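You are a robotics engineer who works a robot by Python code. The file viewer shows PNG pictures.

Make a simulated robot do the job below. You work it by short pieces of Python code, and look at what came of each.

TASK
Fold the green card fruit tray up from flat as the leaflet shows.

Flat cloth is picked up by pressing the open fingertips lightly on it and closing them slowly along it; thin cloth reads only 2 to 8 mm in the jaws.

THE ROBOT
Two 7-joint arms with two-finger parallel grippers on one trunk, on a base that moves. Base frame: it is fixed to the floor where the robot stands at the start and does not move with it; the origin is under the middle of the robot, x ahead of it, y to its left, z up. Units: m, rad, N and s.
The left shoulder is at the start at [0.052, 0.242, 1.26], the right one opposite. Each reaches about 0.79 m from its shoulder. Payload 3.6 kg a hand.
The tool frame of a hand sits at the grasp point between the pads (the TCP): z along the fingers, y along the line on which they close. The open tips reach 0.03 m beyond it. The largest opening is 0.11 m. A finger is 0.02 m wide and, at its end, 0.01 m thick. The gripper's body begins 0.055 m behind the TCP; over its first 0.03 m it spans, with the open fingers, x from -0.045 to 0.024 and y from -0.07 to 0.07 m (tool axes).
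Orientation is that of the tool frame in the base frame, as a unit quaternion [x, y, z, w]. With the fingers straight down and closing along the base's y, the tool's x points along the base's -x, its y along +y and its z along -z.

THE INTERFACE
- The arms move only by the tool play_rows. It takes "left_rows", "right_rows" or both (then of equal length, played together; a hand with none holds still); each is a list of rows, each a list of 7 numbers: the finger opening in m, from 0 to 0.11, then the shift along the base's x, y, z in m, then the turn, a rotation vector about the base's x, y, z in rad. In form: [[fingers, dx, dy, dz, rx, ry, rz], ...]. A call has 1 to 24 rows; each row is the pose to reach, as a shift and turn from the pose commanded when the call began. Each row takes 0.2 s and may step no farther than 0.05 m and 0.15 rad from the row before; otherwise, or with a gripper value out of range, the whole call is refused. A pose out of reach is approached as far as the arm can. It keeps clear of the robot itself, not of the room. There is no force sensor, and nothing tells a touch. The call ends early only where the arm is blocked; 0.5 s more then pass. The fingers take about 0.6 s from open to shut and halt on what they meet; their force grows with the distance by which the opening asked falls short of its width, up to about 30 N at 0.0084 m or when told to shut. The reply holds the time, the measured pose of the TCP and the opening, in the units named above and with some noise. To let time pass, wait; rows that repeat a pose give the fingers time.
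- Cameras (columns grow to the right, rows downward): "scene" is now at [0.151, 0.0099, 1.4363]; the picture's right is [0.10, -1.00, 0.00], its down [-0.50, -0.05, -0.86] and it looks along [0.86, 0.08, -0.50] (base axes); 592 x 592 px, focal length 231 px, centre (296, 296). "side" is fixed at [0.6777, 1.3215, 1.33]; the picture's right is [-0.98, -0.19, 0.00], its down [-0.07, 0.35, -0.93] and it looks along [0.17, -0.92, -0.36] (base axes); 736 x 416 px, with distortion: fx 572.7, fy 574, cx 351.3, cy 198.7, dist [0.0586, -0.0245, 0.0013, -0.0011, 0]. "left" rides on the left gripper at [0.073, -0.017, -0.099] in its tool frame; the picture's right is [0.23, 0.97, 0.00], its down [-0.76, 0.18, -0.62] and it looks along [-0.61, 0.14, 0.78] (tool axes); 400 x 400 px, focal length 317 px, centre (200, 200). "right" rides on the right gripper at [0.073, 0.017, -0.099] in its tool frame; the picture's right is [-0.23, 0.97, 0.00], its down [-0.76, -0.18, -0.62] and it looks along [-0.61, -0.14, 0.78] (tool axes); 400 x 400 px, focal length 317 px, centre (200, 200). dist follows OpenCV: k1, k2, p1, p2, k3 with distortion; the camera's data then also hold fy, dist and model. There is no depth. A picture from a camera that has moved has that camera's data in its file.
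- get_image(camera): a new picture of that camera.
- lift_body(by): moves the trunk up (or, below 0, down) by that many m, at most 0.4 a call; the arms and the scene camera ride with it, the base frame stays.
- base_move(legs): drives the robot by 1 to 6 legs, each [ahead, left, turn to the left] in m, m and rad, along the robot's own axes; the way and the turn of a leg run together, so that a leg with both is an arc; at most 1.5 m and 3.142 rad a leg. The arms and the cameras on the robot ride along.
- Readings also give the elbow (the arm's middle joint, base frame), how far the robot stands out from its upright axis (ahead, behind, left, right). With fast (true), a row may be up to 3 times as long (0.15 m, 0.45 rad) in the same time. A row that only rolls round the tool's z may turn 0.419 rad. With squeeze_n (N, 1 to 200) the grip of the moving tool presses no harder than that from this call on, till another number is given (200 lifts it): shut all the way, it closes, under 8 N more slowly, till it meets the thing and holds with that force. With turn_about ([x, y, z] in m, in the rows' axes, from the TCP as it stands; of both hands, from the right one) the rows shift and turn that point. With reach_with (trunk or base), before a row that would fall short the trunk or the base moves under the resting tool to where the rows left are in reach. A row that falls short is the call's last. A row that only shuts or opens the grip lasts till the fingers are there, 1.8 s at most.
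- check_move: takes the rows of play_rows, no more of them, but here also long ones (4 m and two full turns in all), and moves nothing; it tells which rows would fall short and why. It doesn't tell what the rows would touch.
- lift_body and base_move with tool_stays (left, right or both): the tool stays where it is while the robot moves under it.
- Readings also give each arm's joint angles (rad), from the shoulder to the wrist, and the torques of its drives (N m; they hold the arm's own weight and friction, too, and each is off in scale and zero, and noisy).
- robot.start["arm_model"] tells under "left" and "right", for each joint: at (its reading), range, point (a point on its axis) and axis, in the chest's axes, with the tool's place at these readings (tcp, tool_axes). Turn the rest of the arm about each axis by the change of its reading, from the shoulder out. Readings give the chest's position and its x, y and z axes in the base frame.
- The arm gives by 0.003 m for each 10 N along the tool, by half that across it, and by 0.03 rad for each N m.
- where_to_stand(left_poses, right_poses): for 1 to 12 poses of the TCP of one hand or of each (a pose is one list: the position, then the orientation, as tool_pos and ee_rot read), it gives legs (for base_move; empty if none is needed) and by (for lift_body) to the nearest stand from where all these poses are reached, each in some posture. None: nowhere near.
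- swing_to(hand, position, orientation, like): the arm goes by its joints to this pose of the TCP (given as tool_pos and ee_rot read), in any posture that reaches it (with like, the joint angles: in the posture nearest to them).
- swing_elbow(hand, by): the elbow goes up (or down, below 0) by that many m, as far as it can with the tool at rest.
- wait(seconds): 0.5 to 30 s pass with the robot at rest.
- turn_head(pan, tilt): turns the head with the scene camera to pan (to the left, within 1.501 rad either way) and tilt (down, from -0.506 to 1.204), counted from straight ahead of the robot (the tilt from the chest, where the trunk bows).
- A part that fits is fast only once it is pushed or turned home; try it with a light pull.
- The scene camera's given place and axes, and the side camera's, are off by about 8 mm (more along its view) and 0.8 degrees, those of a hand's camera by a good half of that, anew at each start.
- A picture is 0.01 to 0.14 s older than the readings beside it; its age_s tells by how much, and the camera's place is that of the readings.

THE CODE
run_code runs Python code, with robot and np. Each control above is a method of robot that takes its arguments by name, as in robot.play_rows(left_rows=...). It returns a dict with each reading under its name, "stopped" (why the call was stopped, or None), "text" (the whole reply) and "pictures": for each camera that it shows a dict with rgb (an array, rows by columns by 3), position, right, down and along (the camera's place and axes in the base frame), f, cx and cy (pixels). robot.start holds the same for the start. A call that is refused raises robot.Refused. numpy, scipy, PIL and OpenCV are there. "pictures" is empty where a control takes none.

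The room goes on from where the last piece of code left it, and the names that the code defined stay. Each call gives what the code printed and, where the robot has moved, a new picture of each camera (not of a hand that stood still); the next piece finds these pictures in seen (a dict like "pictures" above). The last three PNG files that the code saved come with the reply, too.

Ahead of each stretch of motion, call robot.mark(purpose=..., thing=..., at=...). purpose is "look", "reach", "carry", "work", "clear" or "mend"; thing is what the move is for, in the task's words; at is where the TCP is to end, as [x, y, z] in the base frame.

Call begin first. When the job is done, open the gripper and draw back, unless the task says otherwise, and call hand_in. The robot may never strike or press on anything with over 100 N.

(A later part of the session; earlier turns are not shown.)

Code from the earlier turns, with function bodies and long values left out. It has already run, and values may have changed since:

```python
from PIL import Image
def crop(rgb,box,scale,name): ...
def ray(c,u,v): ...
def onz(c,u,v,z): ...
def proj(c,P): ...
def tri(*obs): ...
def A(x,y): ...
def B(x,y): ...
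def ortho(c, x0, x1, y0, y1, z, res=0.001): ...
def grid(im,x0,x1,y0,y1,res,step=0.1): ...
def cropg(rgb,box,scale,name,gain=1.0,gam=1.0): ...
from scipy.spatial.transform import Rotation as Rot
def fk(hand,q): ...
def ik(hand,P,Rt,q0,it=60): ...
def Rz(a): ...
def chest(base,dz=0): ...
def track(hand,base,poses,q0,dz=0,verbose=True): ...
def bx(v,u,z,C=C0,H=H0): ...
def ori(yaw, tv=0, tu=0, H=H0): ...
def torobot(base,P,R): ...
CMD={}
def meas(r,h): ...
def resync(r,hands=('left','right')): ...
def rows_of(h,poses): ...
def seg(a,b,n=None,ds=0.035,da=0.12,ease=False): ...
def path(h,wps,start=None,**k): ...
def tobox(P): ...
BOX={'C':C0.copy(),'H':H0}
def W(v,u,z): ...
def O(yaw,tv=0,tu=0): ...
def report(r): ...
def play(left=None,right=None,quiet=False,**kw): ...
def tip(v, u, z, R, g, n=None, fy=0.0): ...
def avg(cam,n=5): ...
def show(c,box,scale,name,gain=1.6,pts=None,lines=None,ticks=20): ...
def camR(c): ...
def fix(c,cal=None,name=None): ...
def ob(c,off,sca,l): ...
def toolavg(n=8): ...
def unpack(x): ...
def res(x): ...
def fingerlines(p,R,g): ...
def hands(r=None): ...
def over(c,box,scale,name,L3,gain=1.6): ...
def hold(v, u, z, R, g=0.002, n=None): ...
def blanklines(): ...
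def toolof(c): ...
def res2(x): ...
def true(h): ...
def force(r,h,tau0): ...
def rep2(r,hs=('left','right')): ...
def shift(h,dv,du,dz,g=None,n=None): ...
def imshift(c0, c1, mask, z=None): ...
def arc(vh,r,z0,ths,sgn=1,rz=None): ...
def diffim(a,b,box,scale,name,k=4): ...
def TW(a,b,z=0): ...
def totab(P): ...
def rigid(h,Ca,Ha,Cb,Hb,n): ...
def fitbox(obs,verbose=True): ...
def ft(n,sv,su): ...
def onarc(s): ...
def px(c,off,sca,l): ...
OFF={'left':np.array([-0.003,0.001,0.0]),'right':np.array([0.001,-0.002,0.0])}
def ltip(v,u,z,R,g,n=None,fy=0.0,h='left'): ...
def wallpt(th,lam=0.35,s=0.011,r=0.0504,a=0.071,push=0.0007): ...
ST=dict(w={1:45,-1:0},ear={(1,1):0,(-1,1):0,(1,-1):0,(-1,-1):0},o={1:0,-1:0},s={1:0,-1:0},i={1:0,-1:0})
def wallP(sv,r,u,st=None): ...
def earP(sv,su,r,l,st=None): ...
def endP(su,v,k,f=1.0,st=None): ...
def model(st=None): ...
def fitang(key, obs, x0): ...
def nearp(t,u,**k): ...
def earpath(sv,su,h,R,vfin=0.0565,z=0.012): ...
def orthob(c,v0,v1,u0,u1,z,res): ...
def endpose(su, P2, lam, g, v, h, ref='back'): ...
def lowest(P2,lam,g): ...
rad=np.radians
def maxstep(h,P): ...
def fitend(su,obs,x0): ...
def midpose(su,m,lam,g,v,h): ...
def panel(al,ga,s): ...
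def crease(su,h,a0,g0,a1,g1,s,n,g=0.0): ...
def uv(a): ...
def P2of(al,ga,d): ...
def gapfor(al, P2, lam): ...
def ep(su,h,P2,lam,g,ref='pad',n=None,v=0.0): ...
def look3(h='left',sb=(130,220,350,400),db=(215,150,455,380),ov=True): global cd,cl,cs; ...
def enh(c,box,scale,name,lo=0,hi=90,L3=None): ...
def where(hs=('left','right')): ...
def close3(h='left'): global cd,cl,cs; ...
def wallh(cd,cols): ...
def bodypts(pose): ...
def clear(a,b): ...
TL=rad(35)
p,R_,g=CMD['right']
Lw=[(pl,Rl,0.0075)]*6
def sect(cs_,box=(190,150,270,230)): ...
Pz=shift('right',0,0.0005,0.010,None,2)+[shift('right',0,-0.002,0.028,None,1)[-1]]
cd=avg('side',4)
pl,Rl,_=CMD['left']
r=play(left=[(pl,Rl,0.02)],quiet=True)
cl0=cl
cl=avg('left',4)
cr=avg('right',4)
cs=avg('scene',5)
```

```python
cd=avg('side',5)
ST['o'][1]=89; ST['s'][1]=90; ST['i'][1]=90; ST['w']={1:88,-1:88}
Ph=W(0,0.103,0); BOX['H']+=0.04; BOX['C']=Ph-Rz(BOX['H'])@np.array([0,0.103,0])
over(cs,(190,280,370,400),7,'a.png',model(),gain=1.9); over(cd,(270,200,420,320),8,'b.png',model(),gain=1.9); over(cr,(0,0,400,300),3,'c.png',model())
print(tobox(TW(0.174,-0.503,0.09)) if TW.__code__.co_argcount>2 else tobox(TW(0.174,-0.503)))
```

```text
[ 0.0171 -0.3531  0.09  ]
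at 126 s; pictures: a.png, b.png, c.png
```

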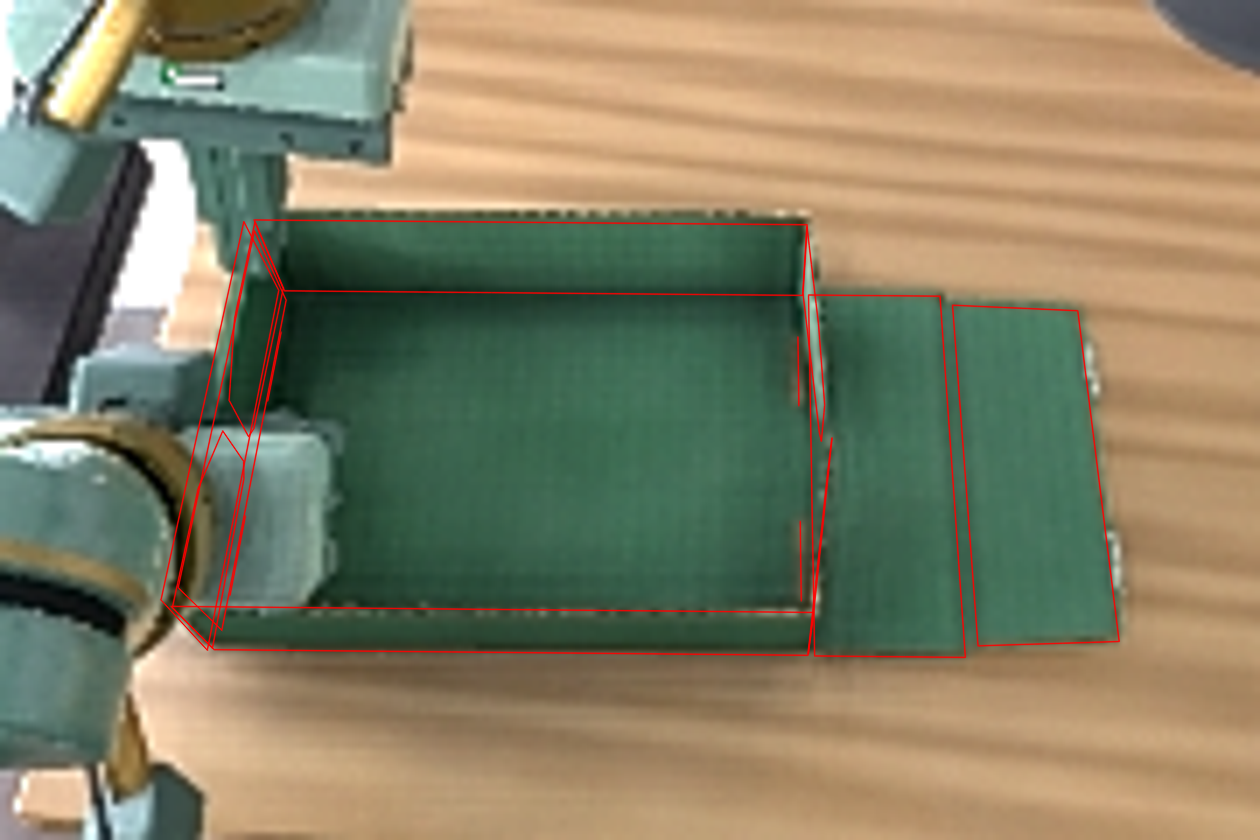

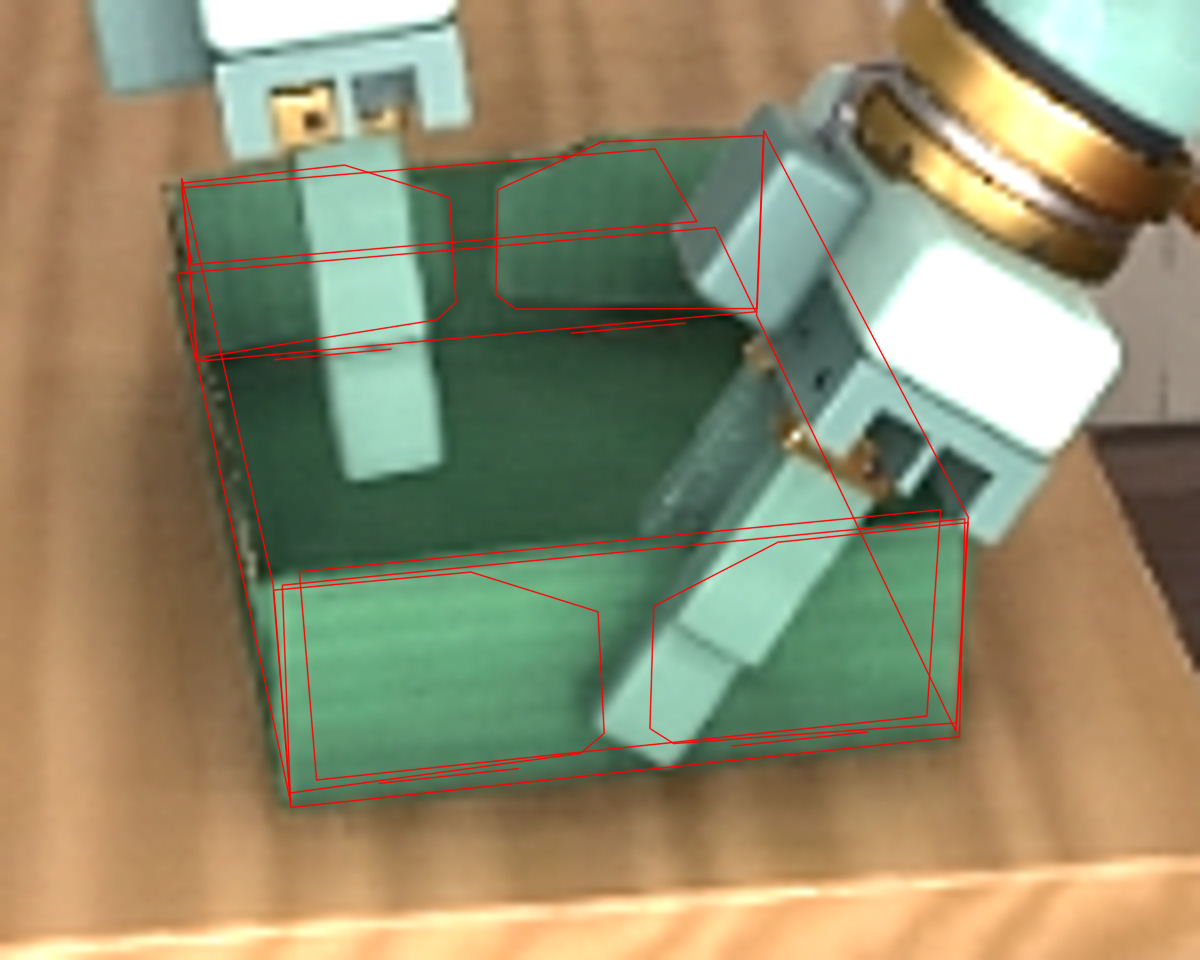

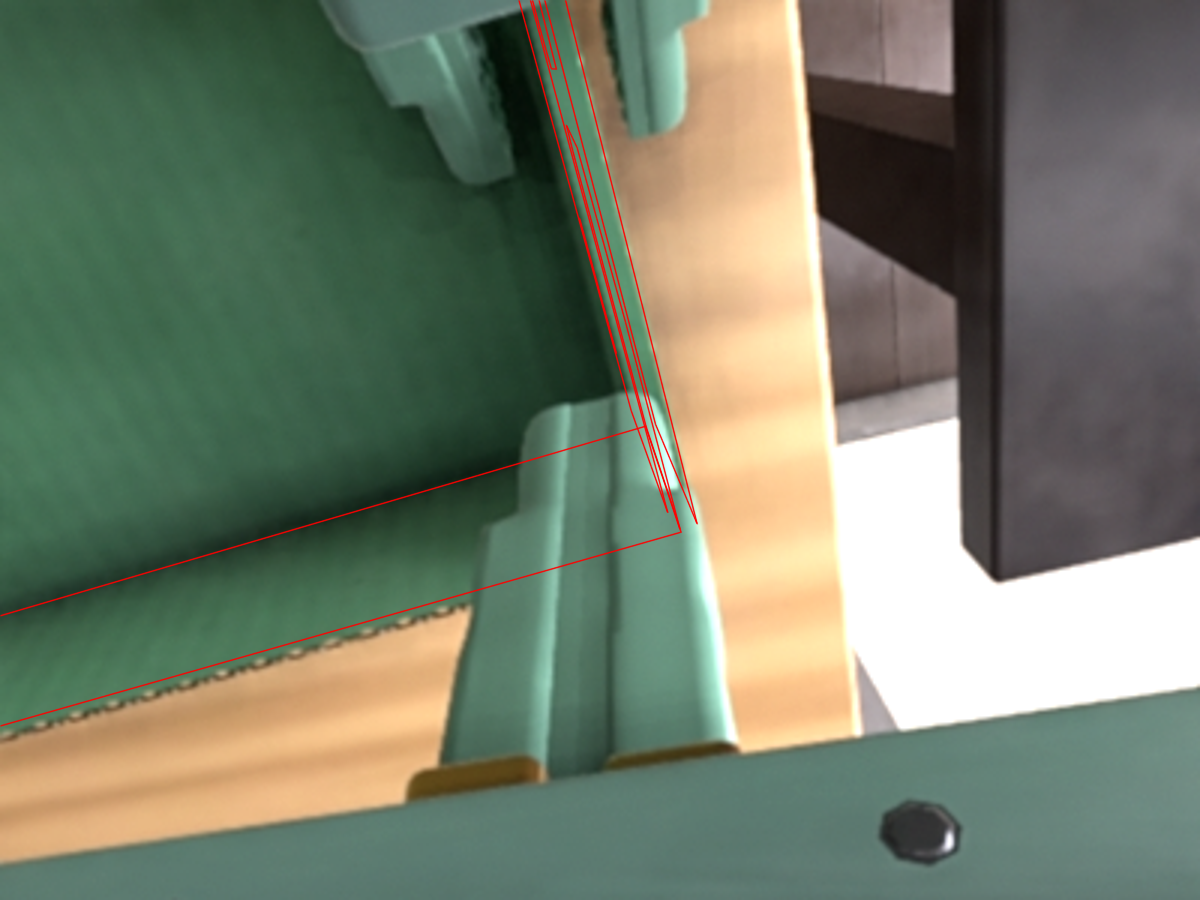

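```python
ST['w']={1:85.5,-1:87}
OFF['left']=np.array([-0.002,0.0003,0.001]); OFF['right']=np.array([0.001,0.001,-0.001])
def Rv(a): return Rot.from_rotvec(Rz(BOX['H'])@np.array([a,0,0])).as_matrix()
def rotabout(pose,piv,a):
    p,R,g=pose[:3]; Q=Rv(a); return (piv+Q@(p-piv),Q@R,g)
PIV=W(0,0.106,-0.0016)
Lpin=ltip(0.001,0.1036,0.0148,Rv(rad(0))@O(0,0,-TL),0.0)
Lpre=(Lpin[0]-np.array([0,0,0.002]),Lpin[1],0.0)
Lw0=[(Lpin[0],Lpin[1],0.012),Lpin]
Ltilt=[rotabout(Lpre,PIV,-rad(a)) for a in (1,4,8,12,15,16)]
Rpre=midpose(-1,(0.1975,0.0965),rad(40),0.045,0,'right')
Rw=path('right',[tip(0.045,0.085,0.105,O(0,0.14,0.08),0.0,1),tip(0.03,-0.03,0.150,O(0,0.28,0.04),0.02,3),tip(0.005,-0.17,0.145,O(0,0.55,0.0),0.045,4),Rpre+(3,)])
print(len(Rw),maxstep('right',Rw),maxstep('left',Lw0+Ltilt))
Lw=Lw0+[Lpin]*2+Ltilt; Lw+=[Lw[-1]]*(len(Rw)-len(Lw))
print([clear(a,b) for a,b in zip(Lw,Rw)])
jar=TW(0.174,-0.503,0.0); 
def jarclear(pose):
    P=bodypts(pose); d=np.hypot(np.maximum(np.linalg.norm(P[:,:2]-jar[:2],axis=1)-0.03,0),np.maximum(P[:,2]-(BOX['C'][2]+0.09),0)); return round(d.min()*1000)
print([jarclear(p) for p in Rw]); print('left low',[round((bodypts(p)[:,2].min()-BOX['C'][2])*1000) for p in Lw])
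print(robot.check_move(left_rows=rows_of('left',Lw),right_rows=rows_of('right',Rw))['text'])
```

```text
11 [0.043 0.068] [0.003 0.07 ]
[44, 40, 46, 66, 89, 122, 161, 201, 215, 225, 233]
[339, 303, 268, 237, 200, 164, 132, 104, 80, 56, 32]
left low [8, 8, 8, 8, 6, 5, 4, 4, 3, 3, 3]
every row is in reach
at 126 s; pictures: scene, side
```

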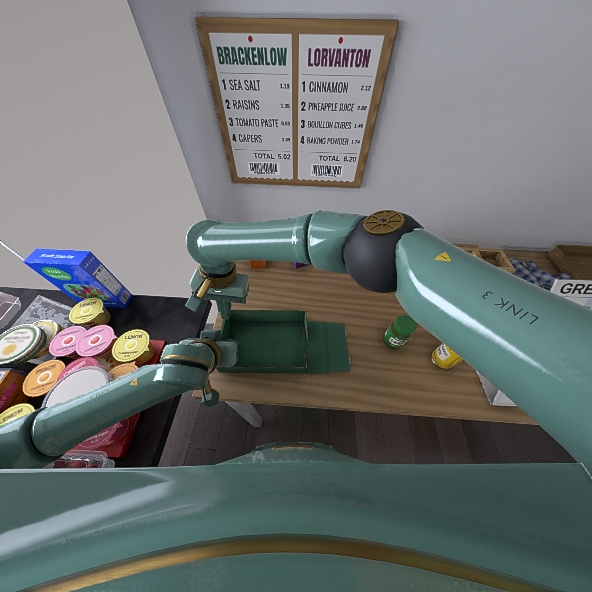

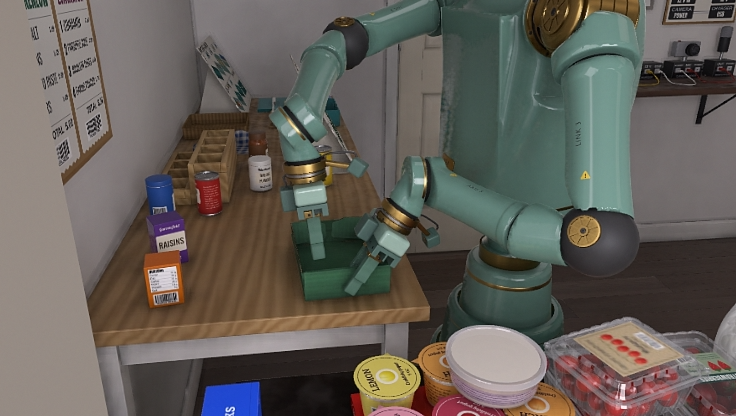

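```python
Lw=[Lpin]*5+Ltilt
robot.mark(purpose='reach',thing='right end flap, lifted by rocking the tray',at=Rpre[0].tolist())
r=play(left=Lw,right=Rw,quiet=True,squeeze_n=20); rep2(r); print(r['right_elbow'])
def tmodel(a):
    Q=Rv(-rad(a)); return [PIV+(l-PIV)@Q.T for l in model()]
cr=avg('right',3); cs=avg('scene',4); cd=avg('side',4)
over(cs,(190,260,420,400),6,'a.png',tmodel(14),gain=1.9); over(cd,(250,140,450,320),6,'b.png',tmodel(14),gain=1.9); over(cr,(0,0,400,300),3,'c.png',tmodel(14))
```

```text
left cmd [  3.  107.1  12. ] read [  0.1 107.2  15. ] cam [ -0.1 106.4  15.2] rot [-0.002 -0.002 -0.007] F [ 25.6 -18.3  -7.8] gap 0.0062
right cmd [  -1.  -198.5   97.5] read [   1.1 -200.3   97.4] cam [   0.4 -201.5   96.3] rot [-0.005  0.006 -0.002] F [4.6 3.8 1.6] gap 0.0451
[0.9494, -0.1762, 1.1978]
at 129 s; pictures: scene, right, left, side, a.png, b.png, c.png
```

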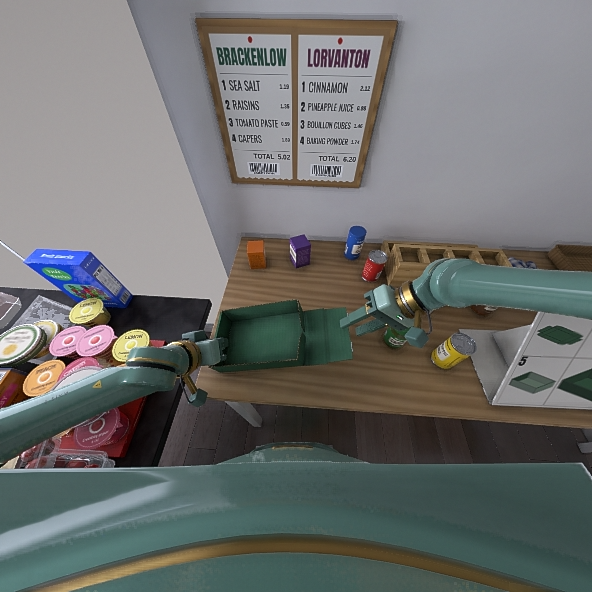

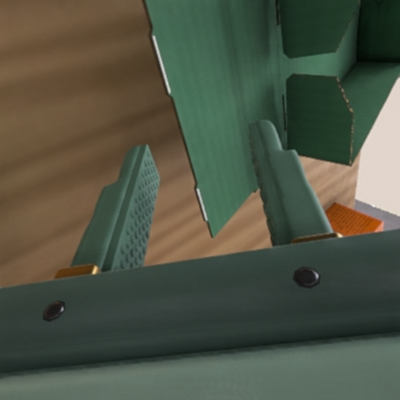

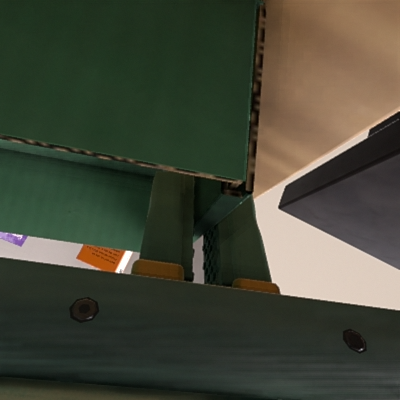

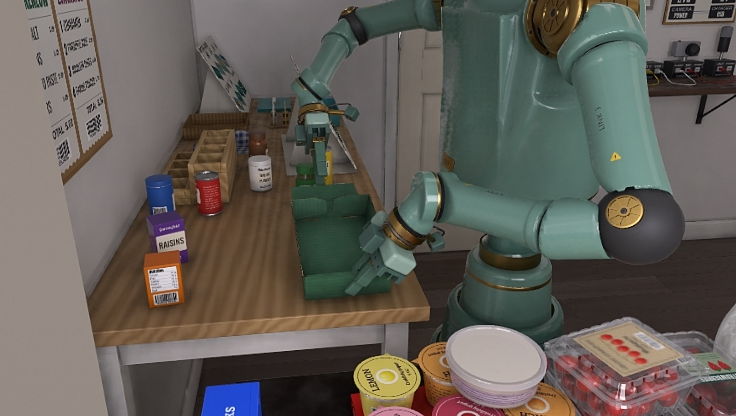

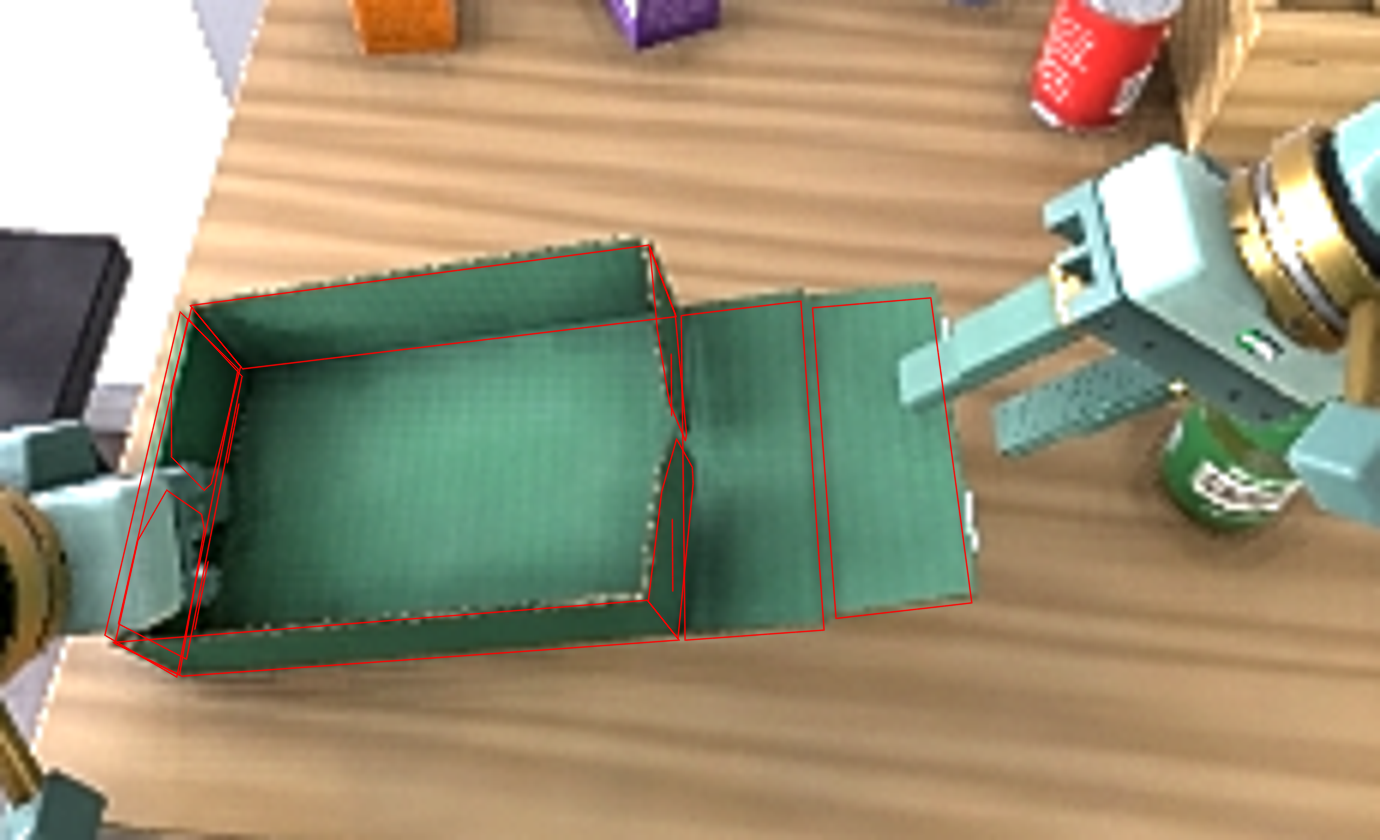

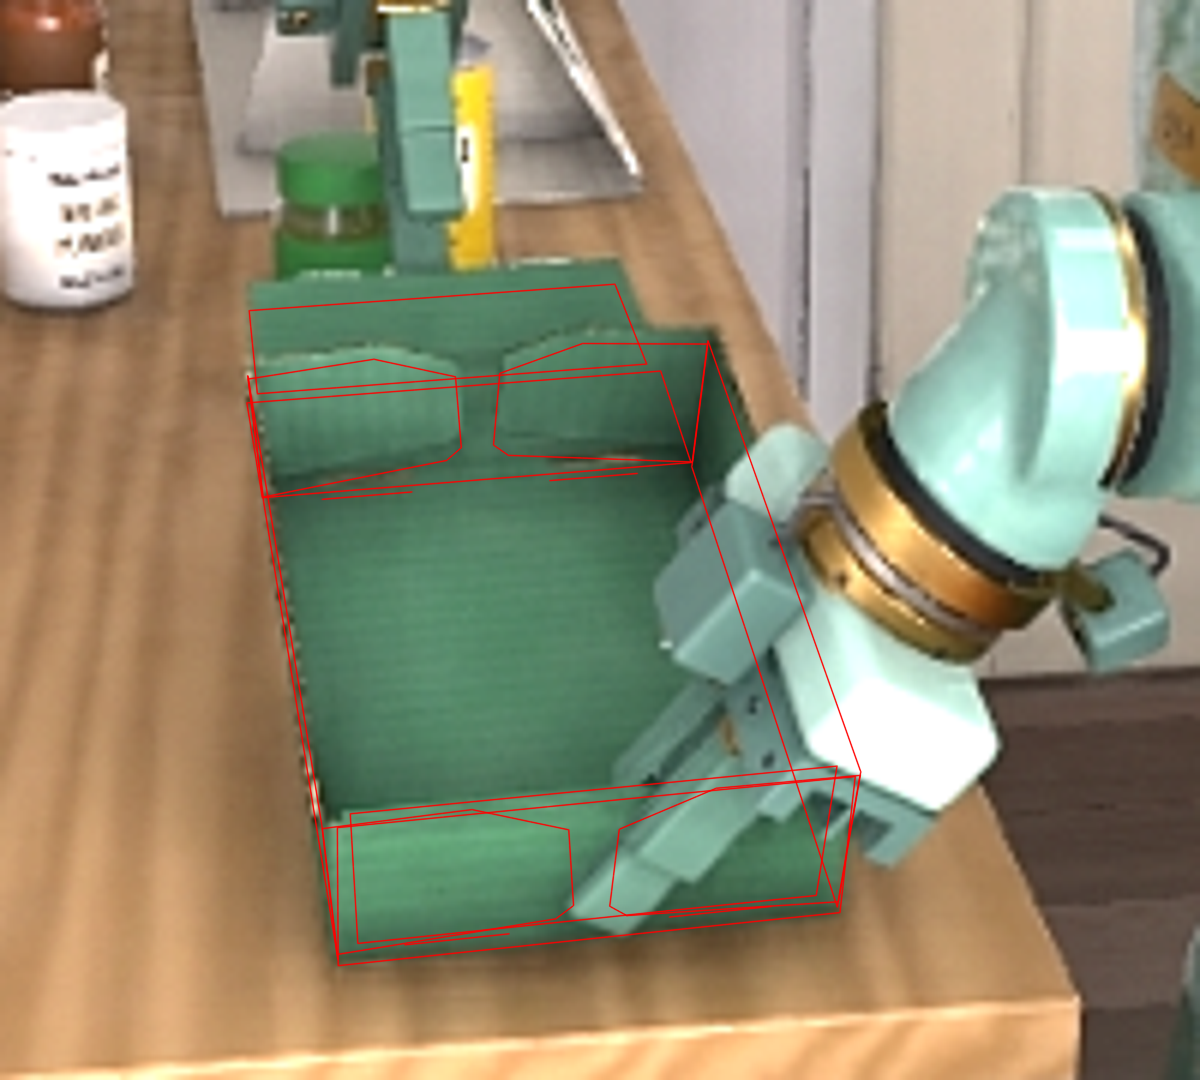

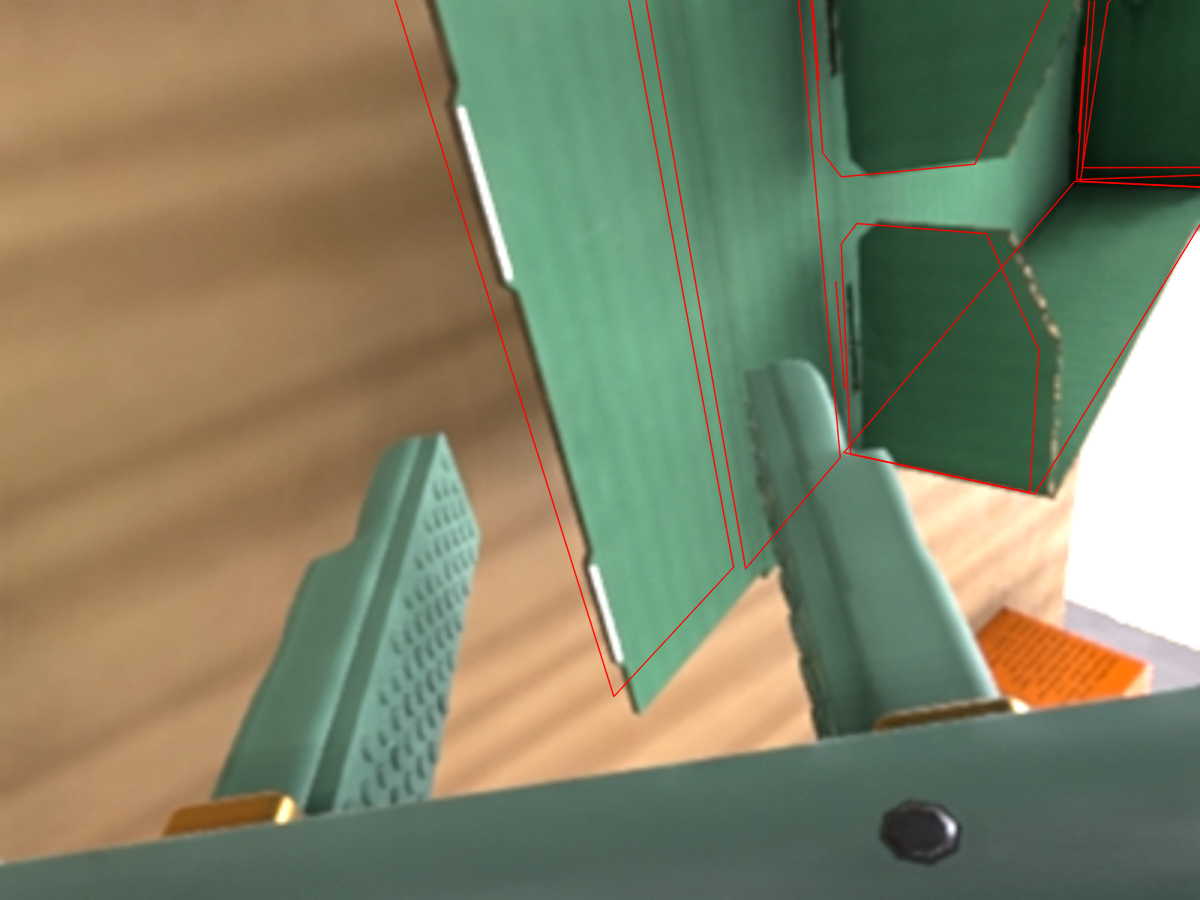

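```python
OFF['right']=np.array([0.001,-0.0015,-0.001])
mf=panel(47,50,0.016); m0=np.array([0.200,0.096])
Rw=[midpose(-1,m0+(mf-m0)*t,rad(40),g,0,'right') for t,g in [(0.22,.045),(0.45,.045),(0.58,.042),(0.7,.038),(0.82,.034),(0.92,.028),(1,.02),(1,.01)]]
Lhold=(Lpre[0]-np.array([0,0,0.001]),Lpre[1],0.0)
Lw=[rotabout(Lpre,PIV,-rad(a)) for a in (16,14.5,11,7.5,4,1,-1)]+[rotabout(Lhold,PIV,rad(1.5))]
print(maxstep('right',Rw),[jarclear(p) for p in Rw])
robot.mark(purpose='work',thing='right end wall, raised by its inner panel',at=Rw[-1][0].tolist())
r=play(left=Lw,right=Rw,quiet=True); rep2(r)
ST['o'][-1]=44; ST['s'][-1]=ST['i'][-1]=1.5
cr=avg('right',3); cs=avg('scene',4); cd=avg('side',4)
over(cs,(190,260,420,400),6,'a.png',model(),gain=1.9); over(cd,(250,140,450,320),6,'b.png',model(),gain=1.9); over(cr,(0,0,400,300),3.5,'c.png',model())
```

```text
[0.014 0.   ] [32, 36, 35, 35, 36, 37, 38, 38]
left cmd [  3.  103.   10.7] read [  0.2 103.3  14.9] cam [ -0.5 103.1  14.9] rot [-0.006 -0.003 -0.007] F [22.9 -9.3 -1. ] gap 0.0063
right cmd [  -1.  -152.8   54.2] read [  -0.3 -154.7   54.3] cam [  -1.  -155.3   52.5] rot [-0.009  0.     0.002] F [ 4.6  2.8 -0. ] gap 0.0106
at 130 s; pictures: scene, right, left, side, a.png, b.png, c.png
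```

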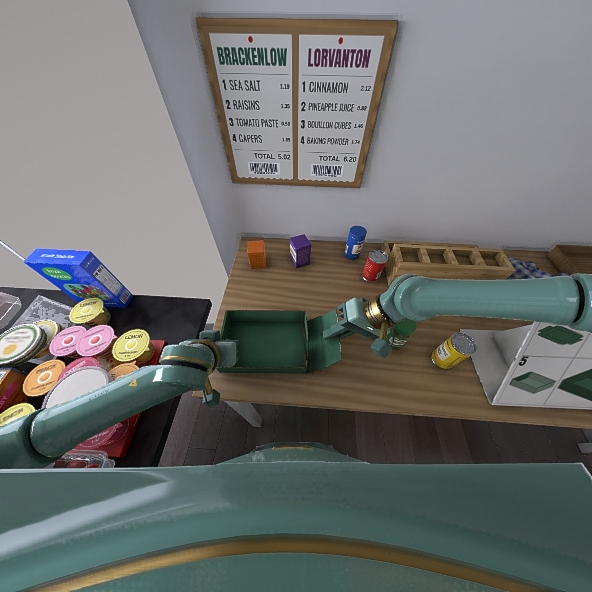

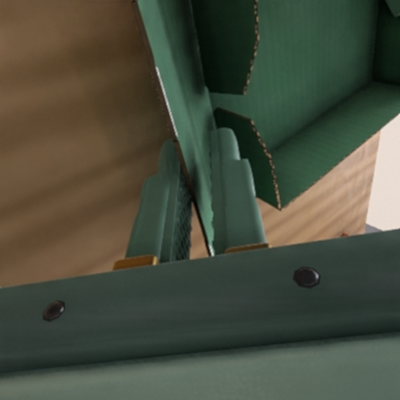

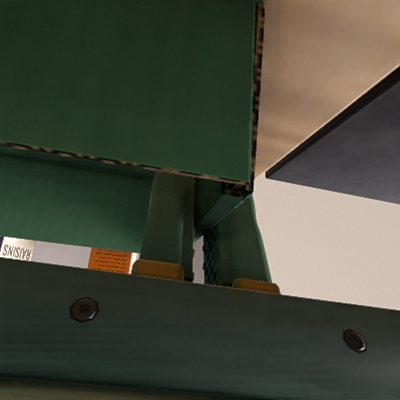

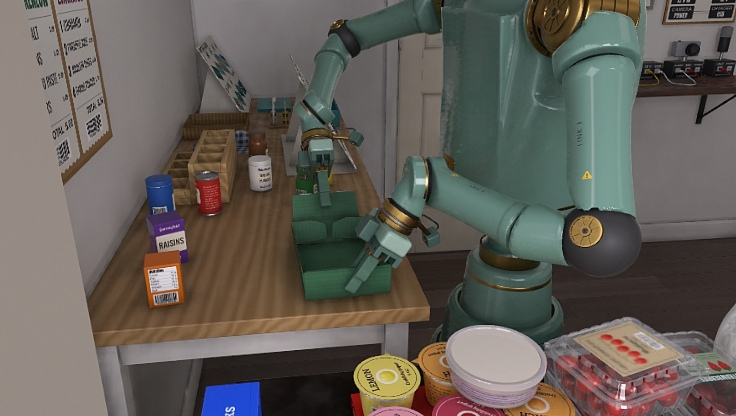

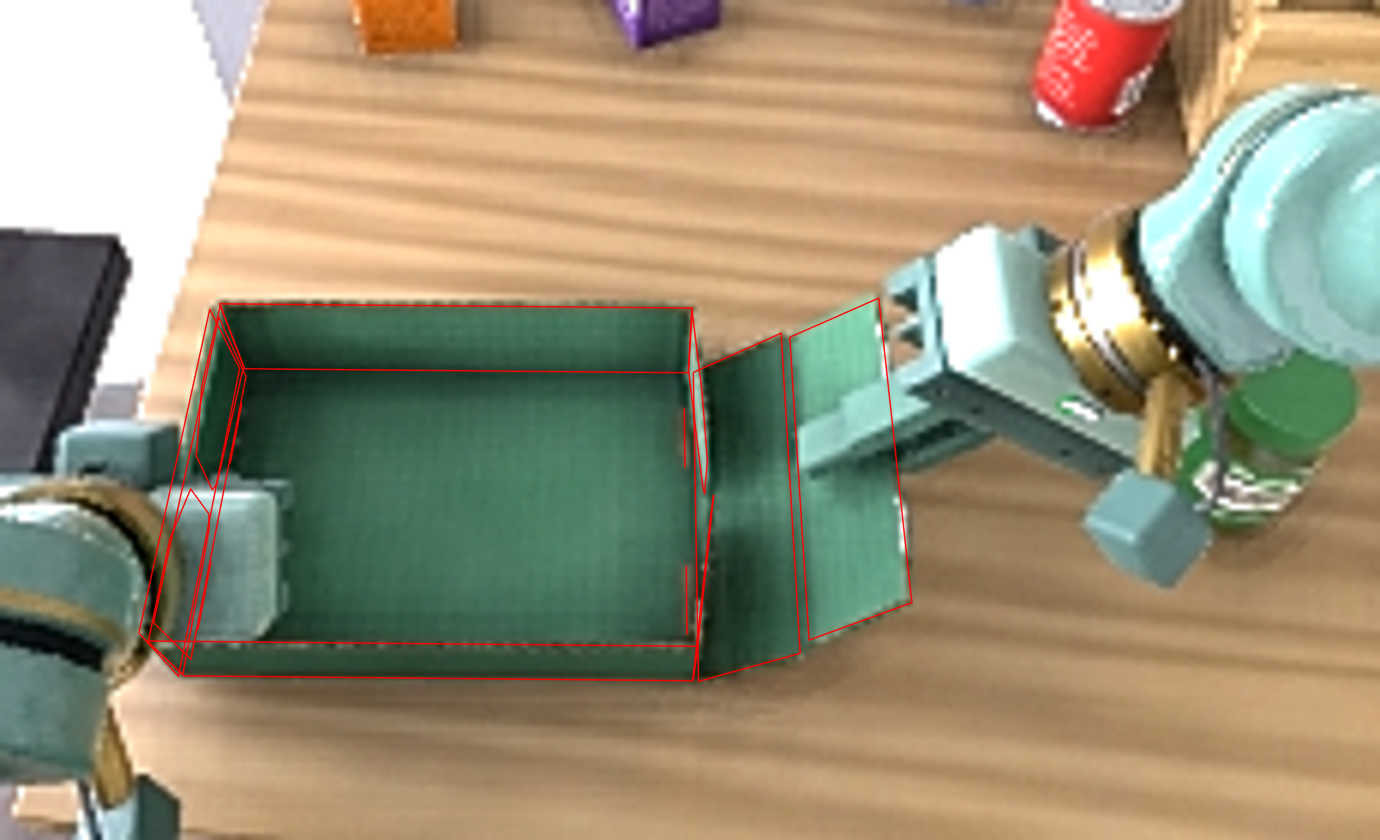

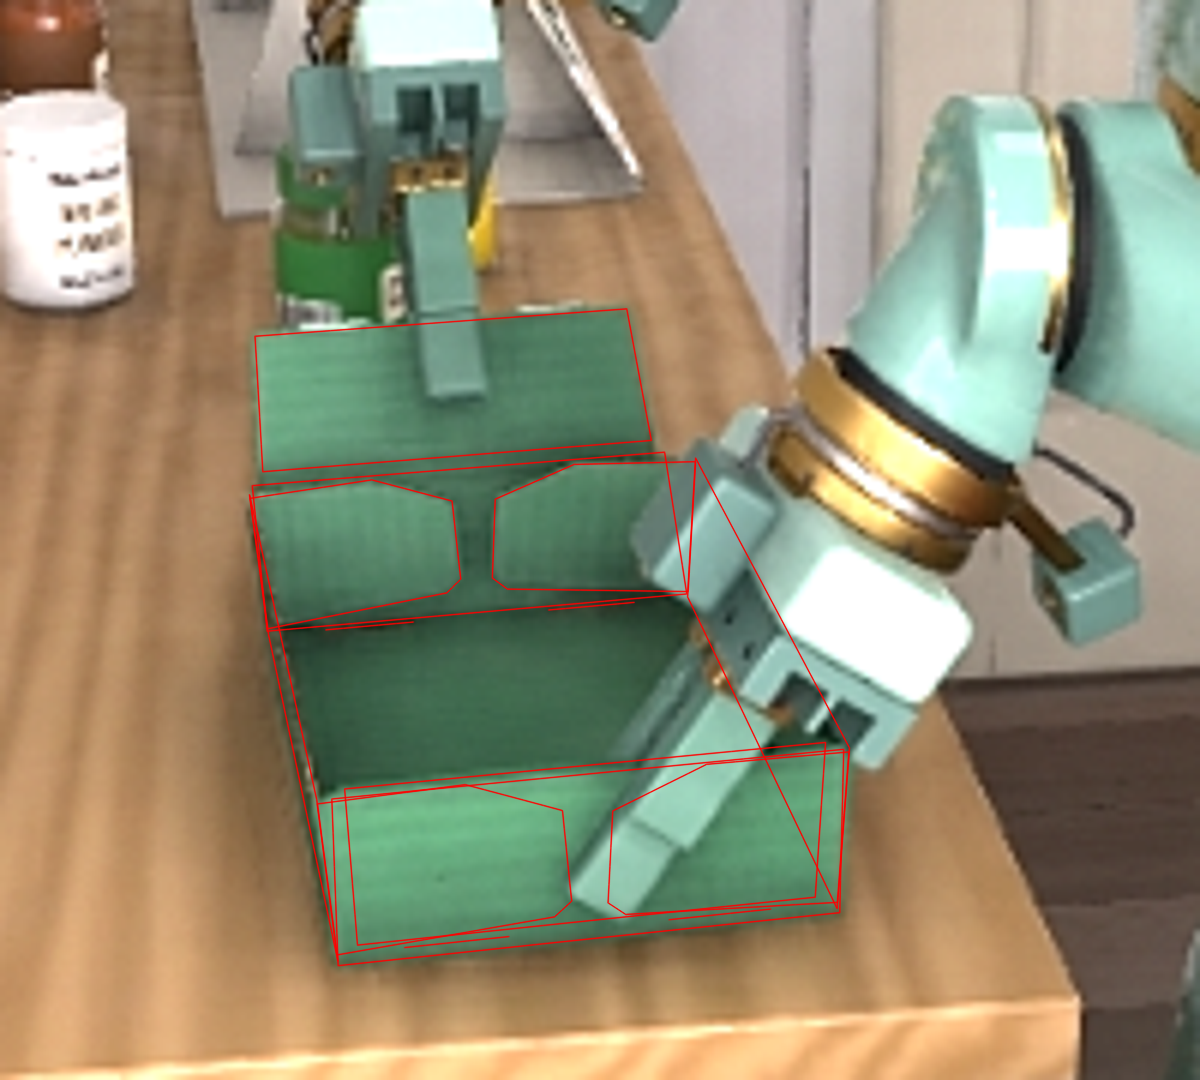

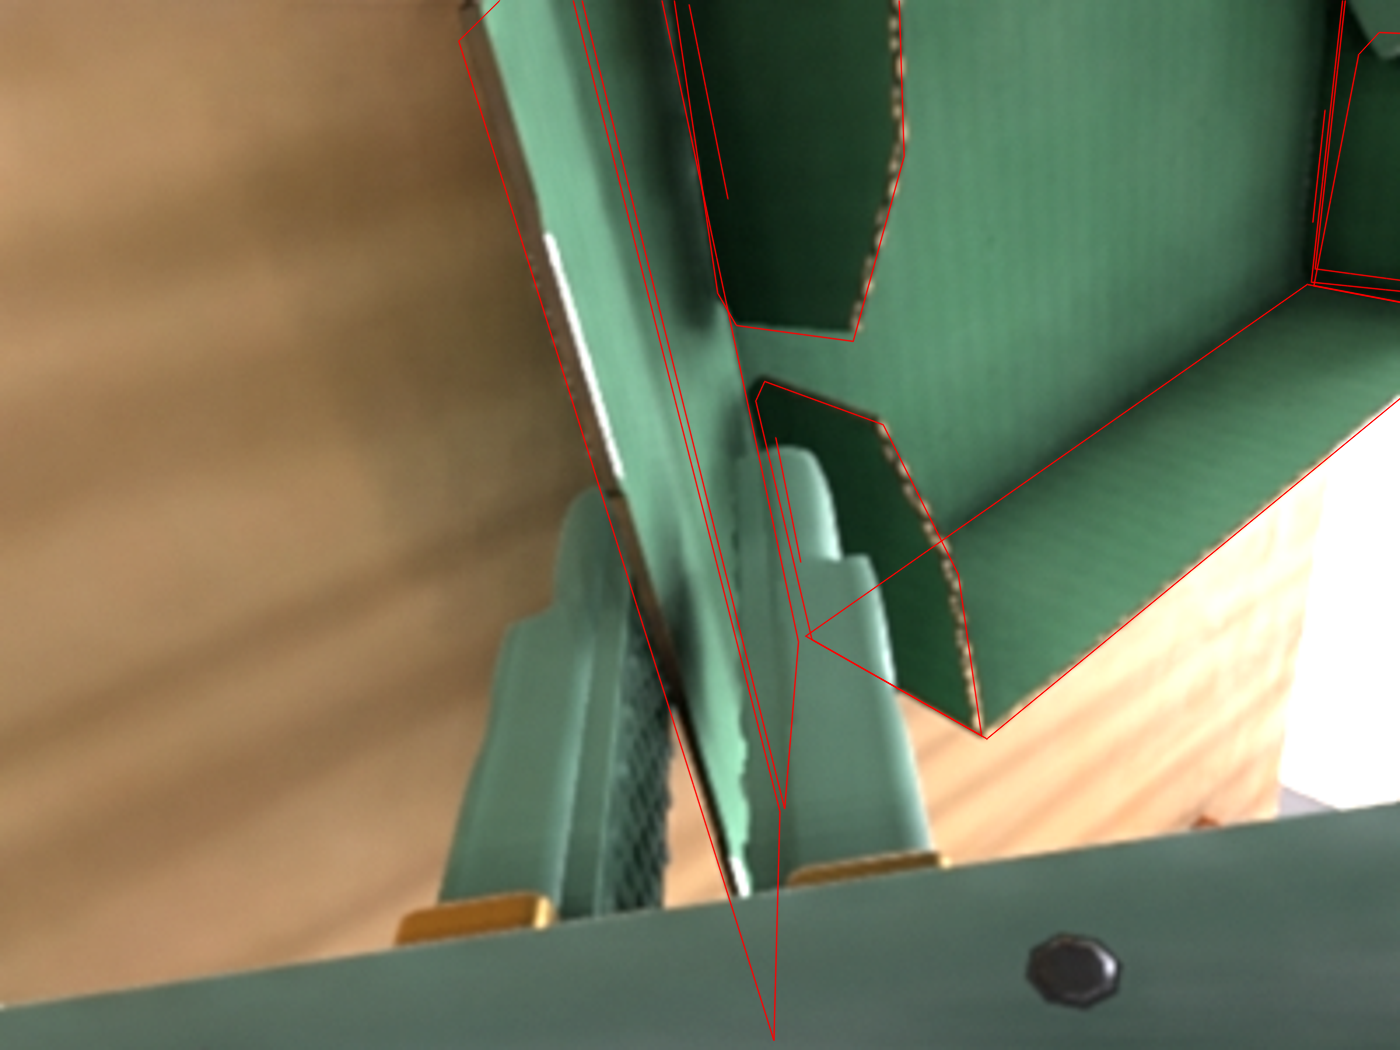

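```python
w=CMD['right']
C1=crease(-1,'right',47,50,4,124,0.016,10)
C2=crease(-1,'right',4,124,36,88,0.016,5)
C3=[(C2[-1][0],C2[-1][1],0.026)]
w2=midpose(-1,panel(36,88,0.066)+np.array([0.004,0]),rad(5),0.036,0,'right')
C3+=path('right',[w2+(3,)],start=C3[0])
print(maxstep('right',C1+C2+C3),[clear(CMD['left'],p) for p in C1])
t=robot.check_move(right_rows=rows_of('right',C1+C2+C3))['text']; print(t)
if t.startswith('every'):
    robot.mark(purpose='work',thing='top fold of the right end wall',at=C1[-1][0].tolist())
    r=play(right=[(w[0],w[1],0.0)]+C1,quiet=True,squeeze_n=200); rep2(r)
    ST['o'][-1]=4; ST['s'][-1]=ST['i'][-1]=60
    cr=avg('right',3); cs=avg('scene',3); cd=avg('side',3)
    over(cs,(190,260,420,400),6,'a.png',model(),gain=1.9); over(cd,(250,140,450,320),6,'b.png',model(),gain=1.9); over(cr,(0,0,400,300),3.5,'c.png',model())
```

```text
[0.017 0.129] [172, 158, 144, 131, 119, 105, 88, 73, 61, 42]
every row is in reach
left cmd [  3.  103.   10.7] read [ -0.9 103.6  15. ] cam [ -1.4 103.4  14.4] rot [-0.007 -0.007 -0.007] F [ 22.1 -11.4  -1.8] gap 0.0063
right cmd [  -1.  -149.    21.4] read [  -1.1 -152.5   21.6] cam [  -1.5 -152.8   20.6] rot [-0.016  0.008 -0.012] F [-3.3 -6.6 12.9] gap 0.0013
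at 133 s; pictures: scene, right, side, a.png, b.png, c.png
```

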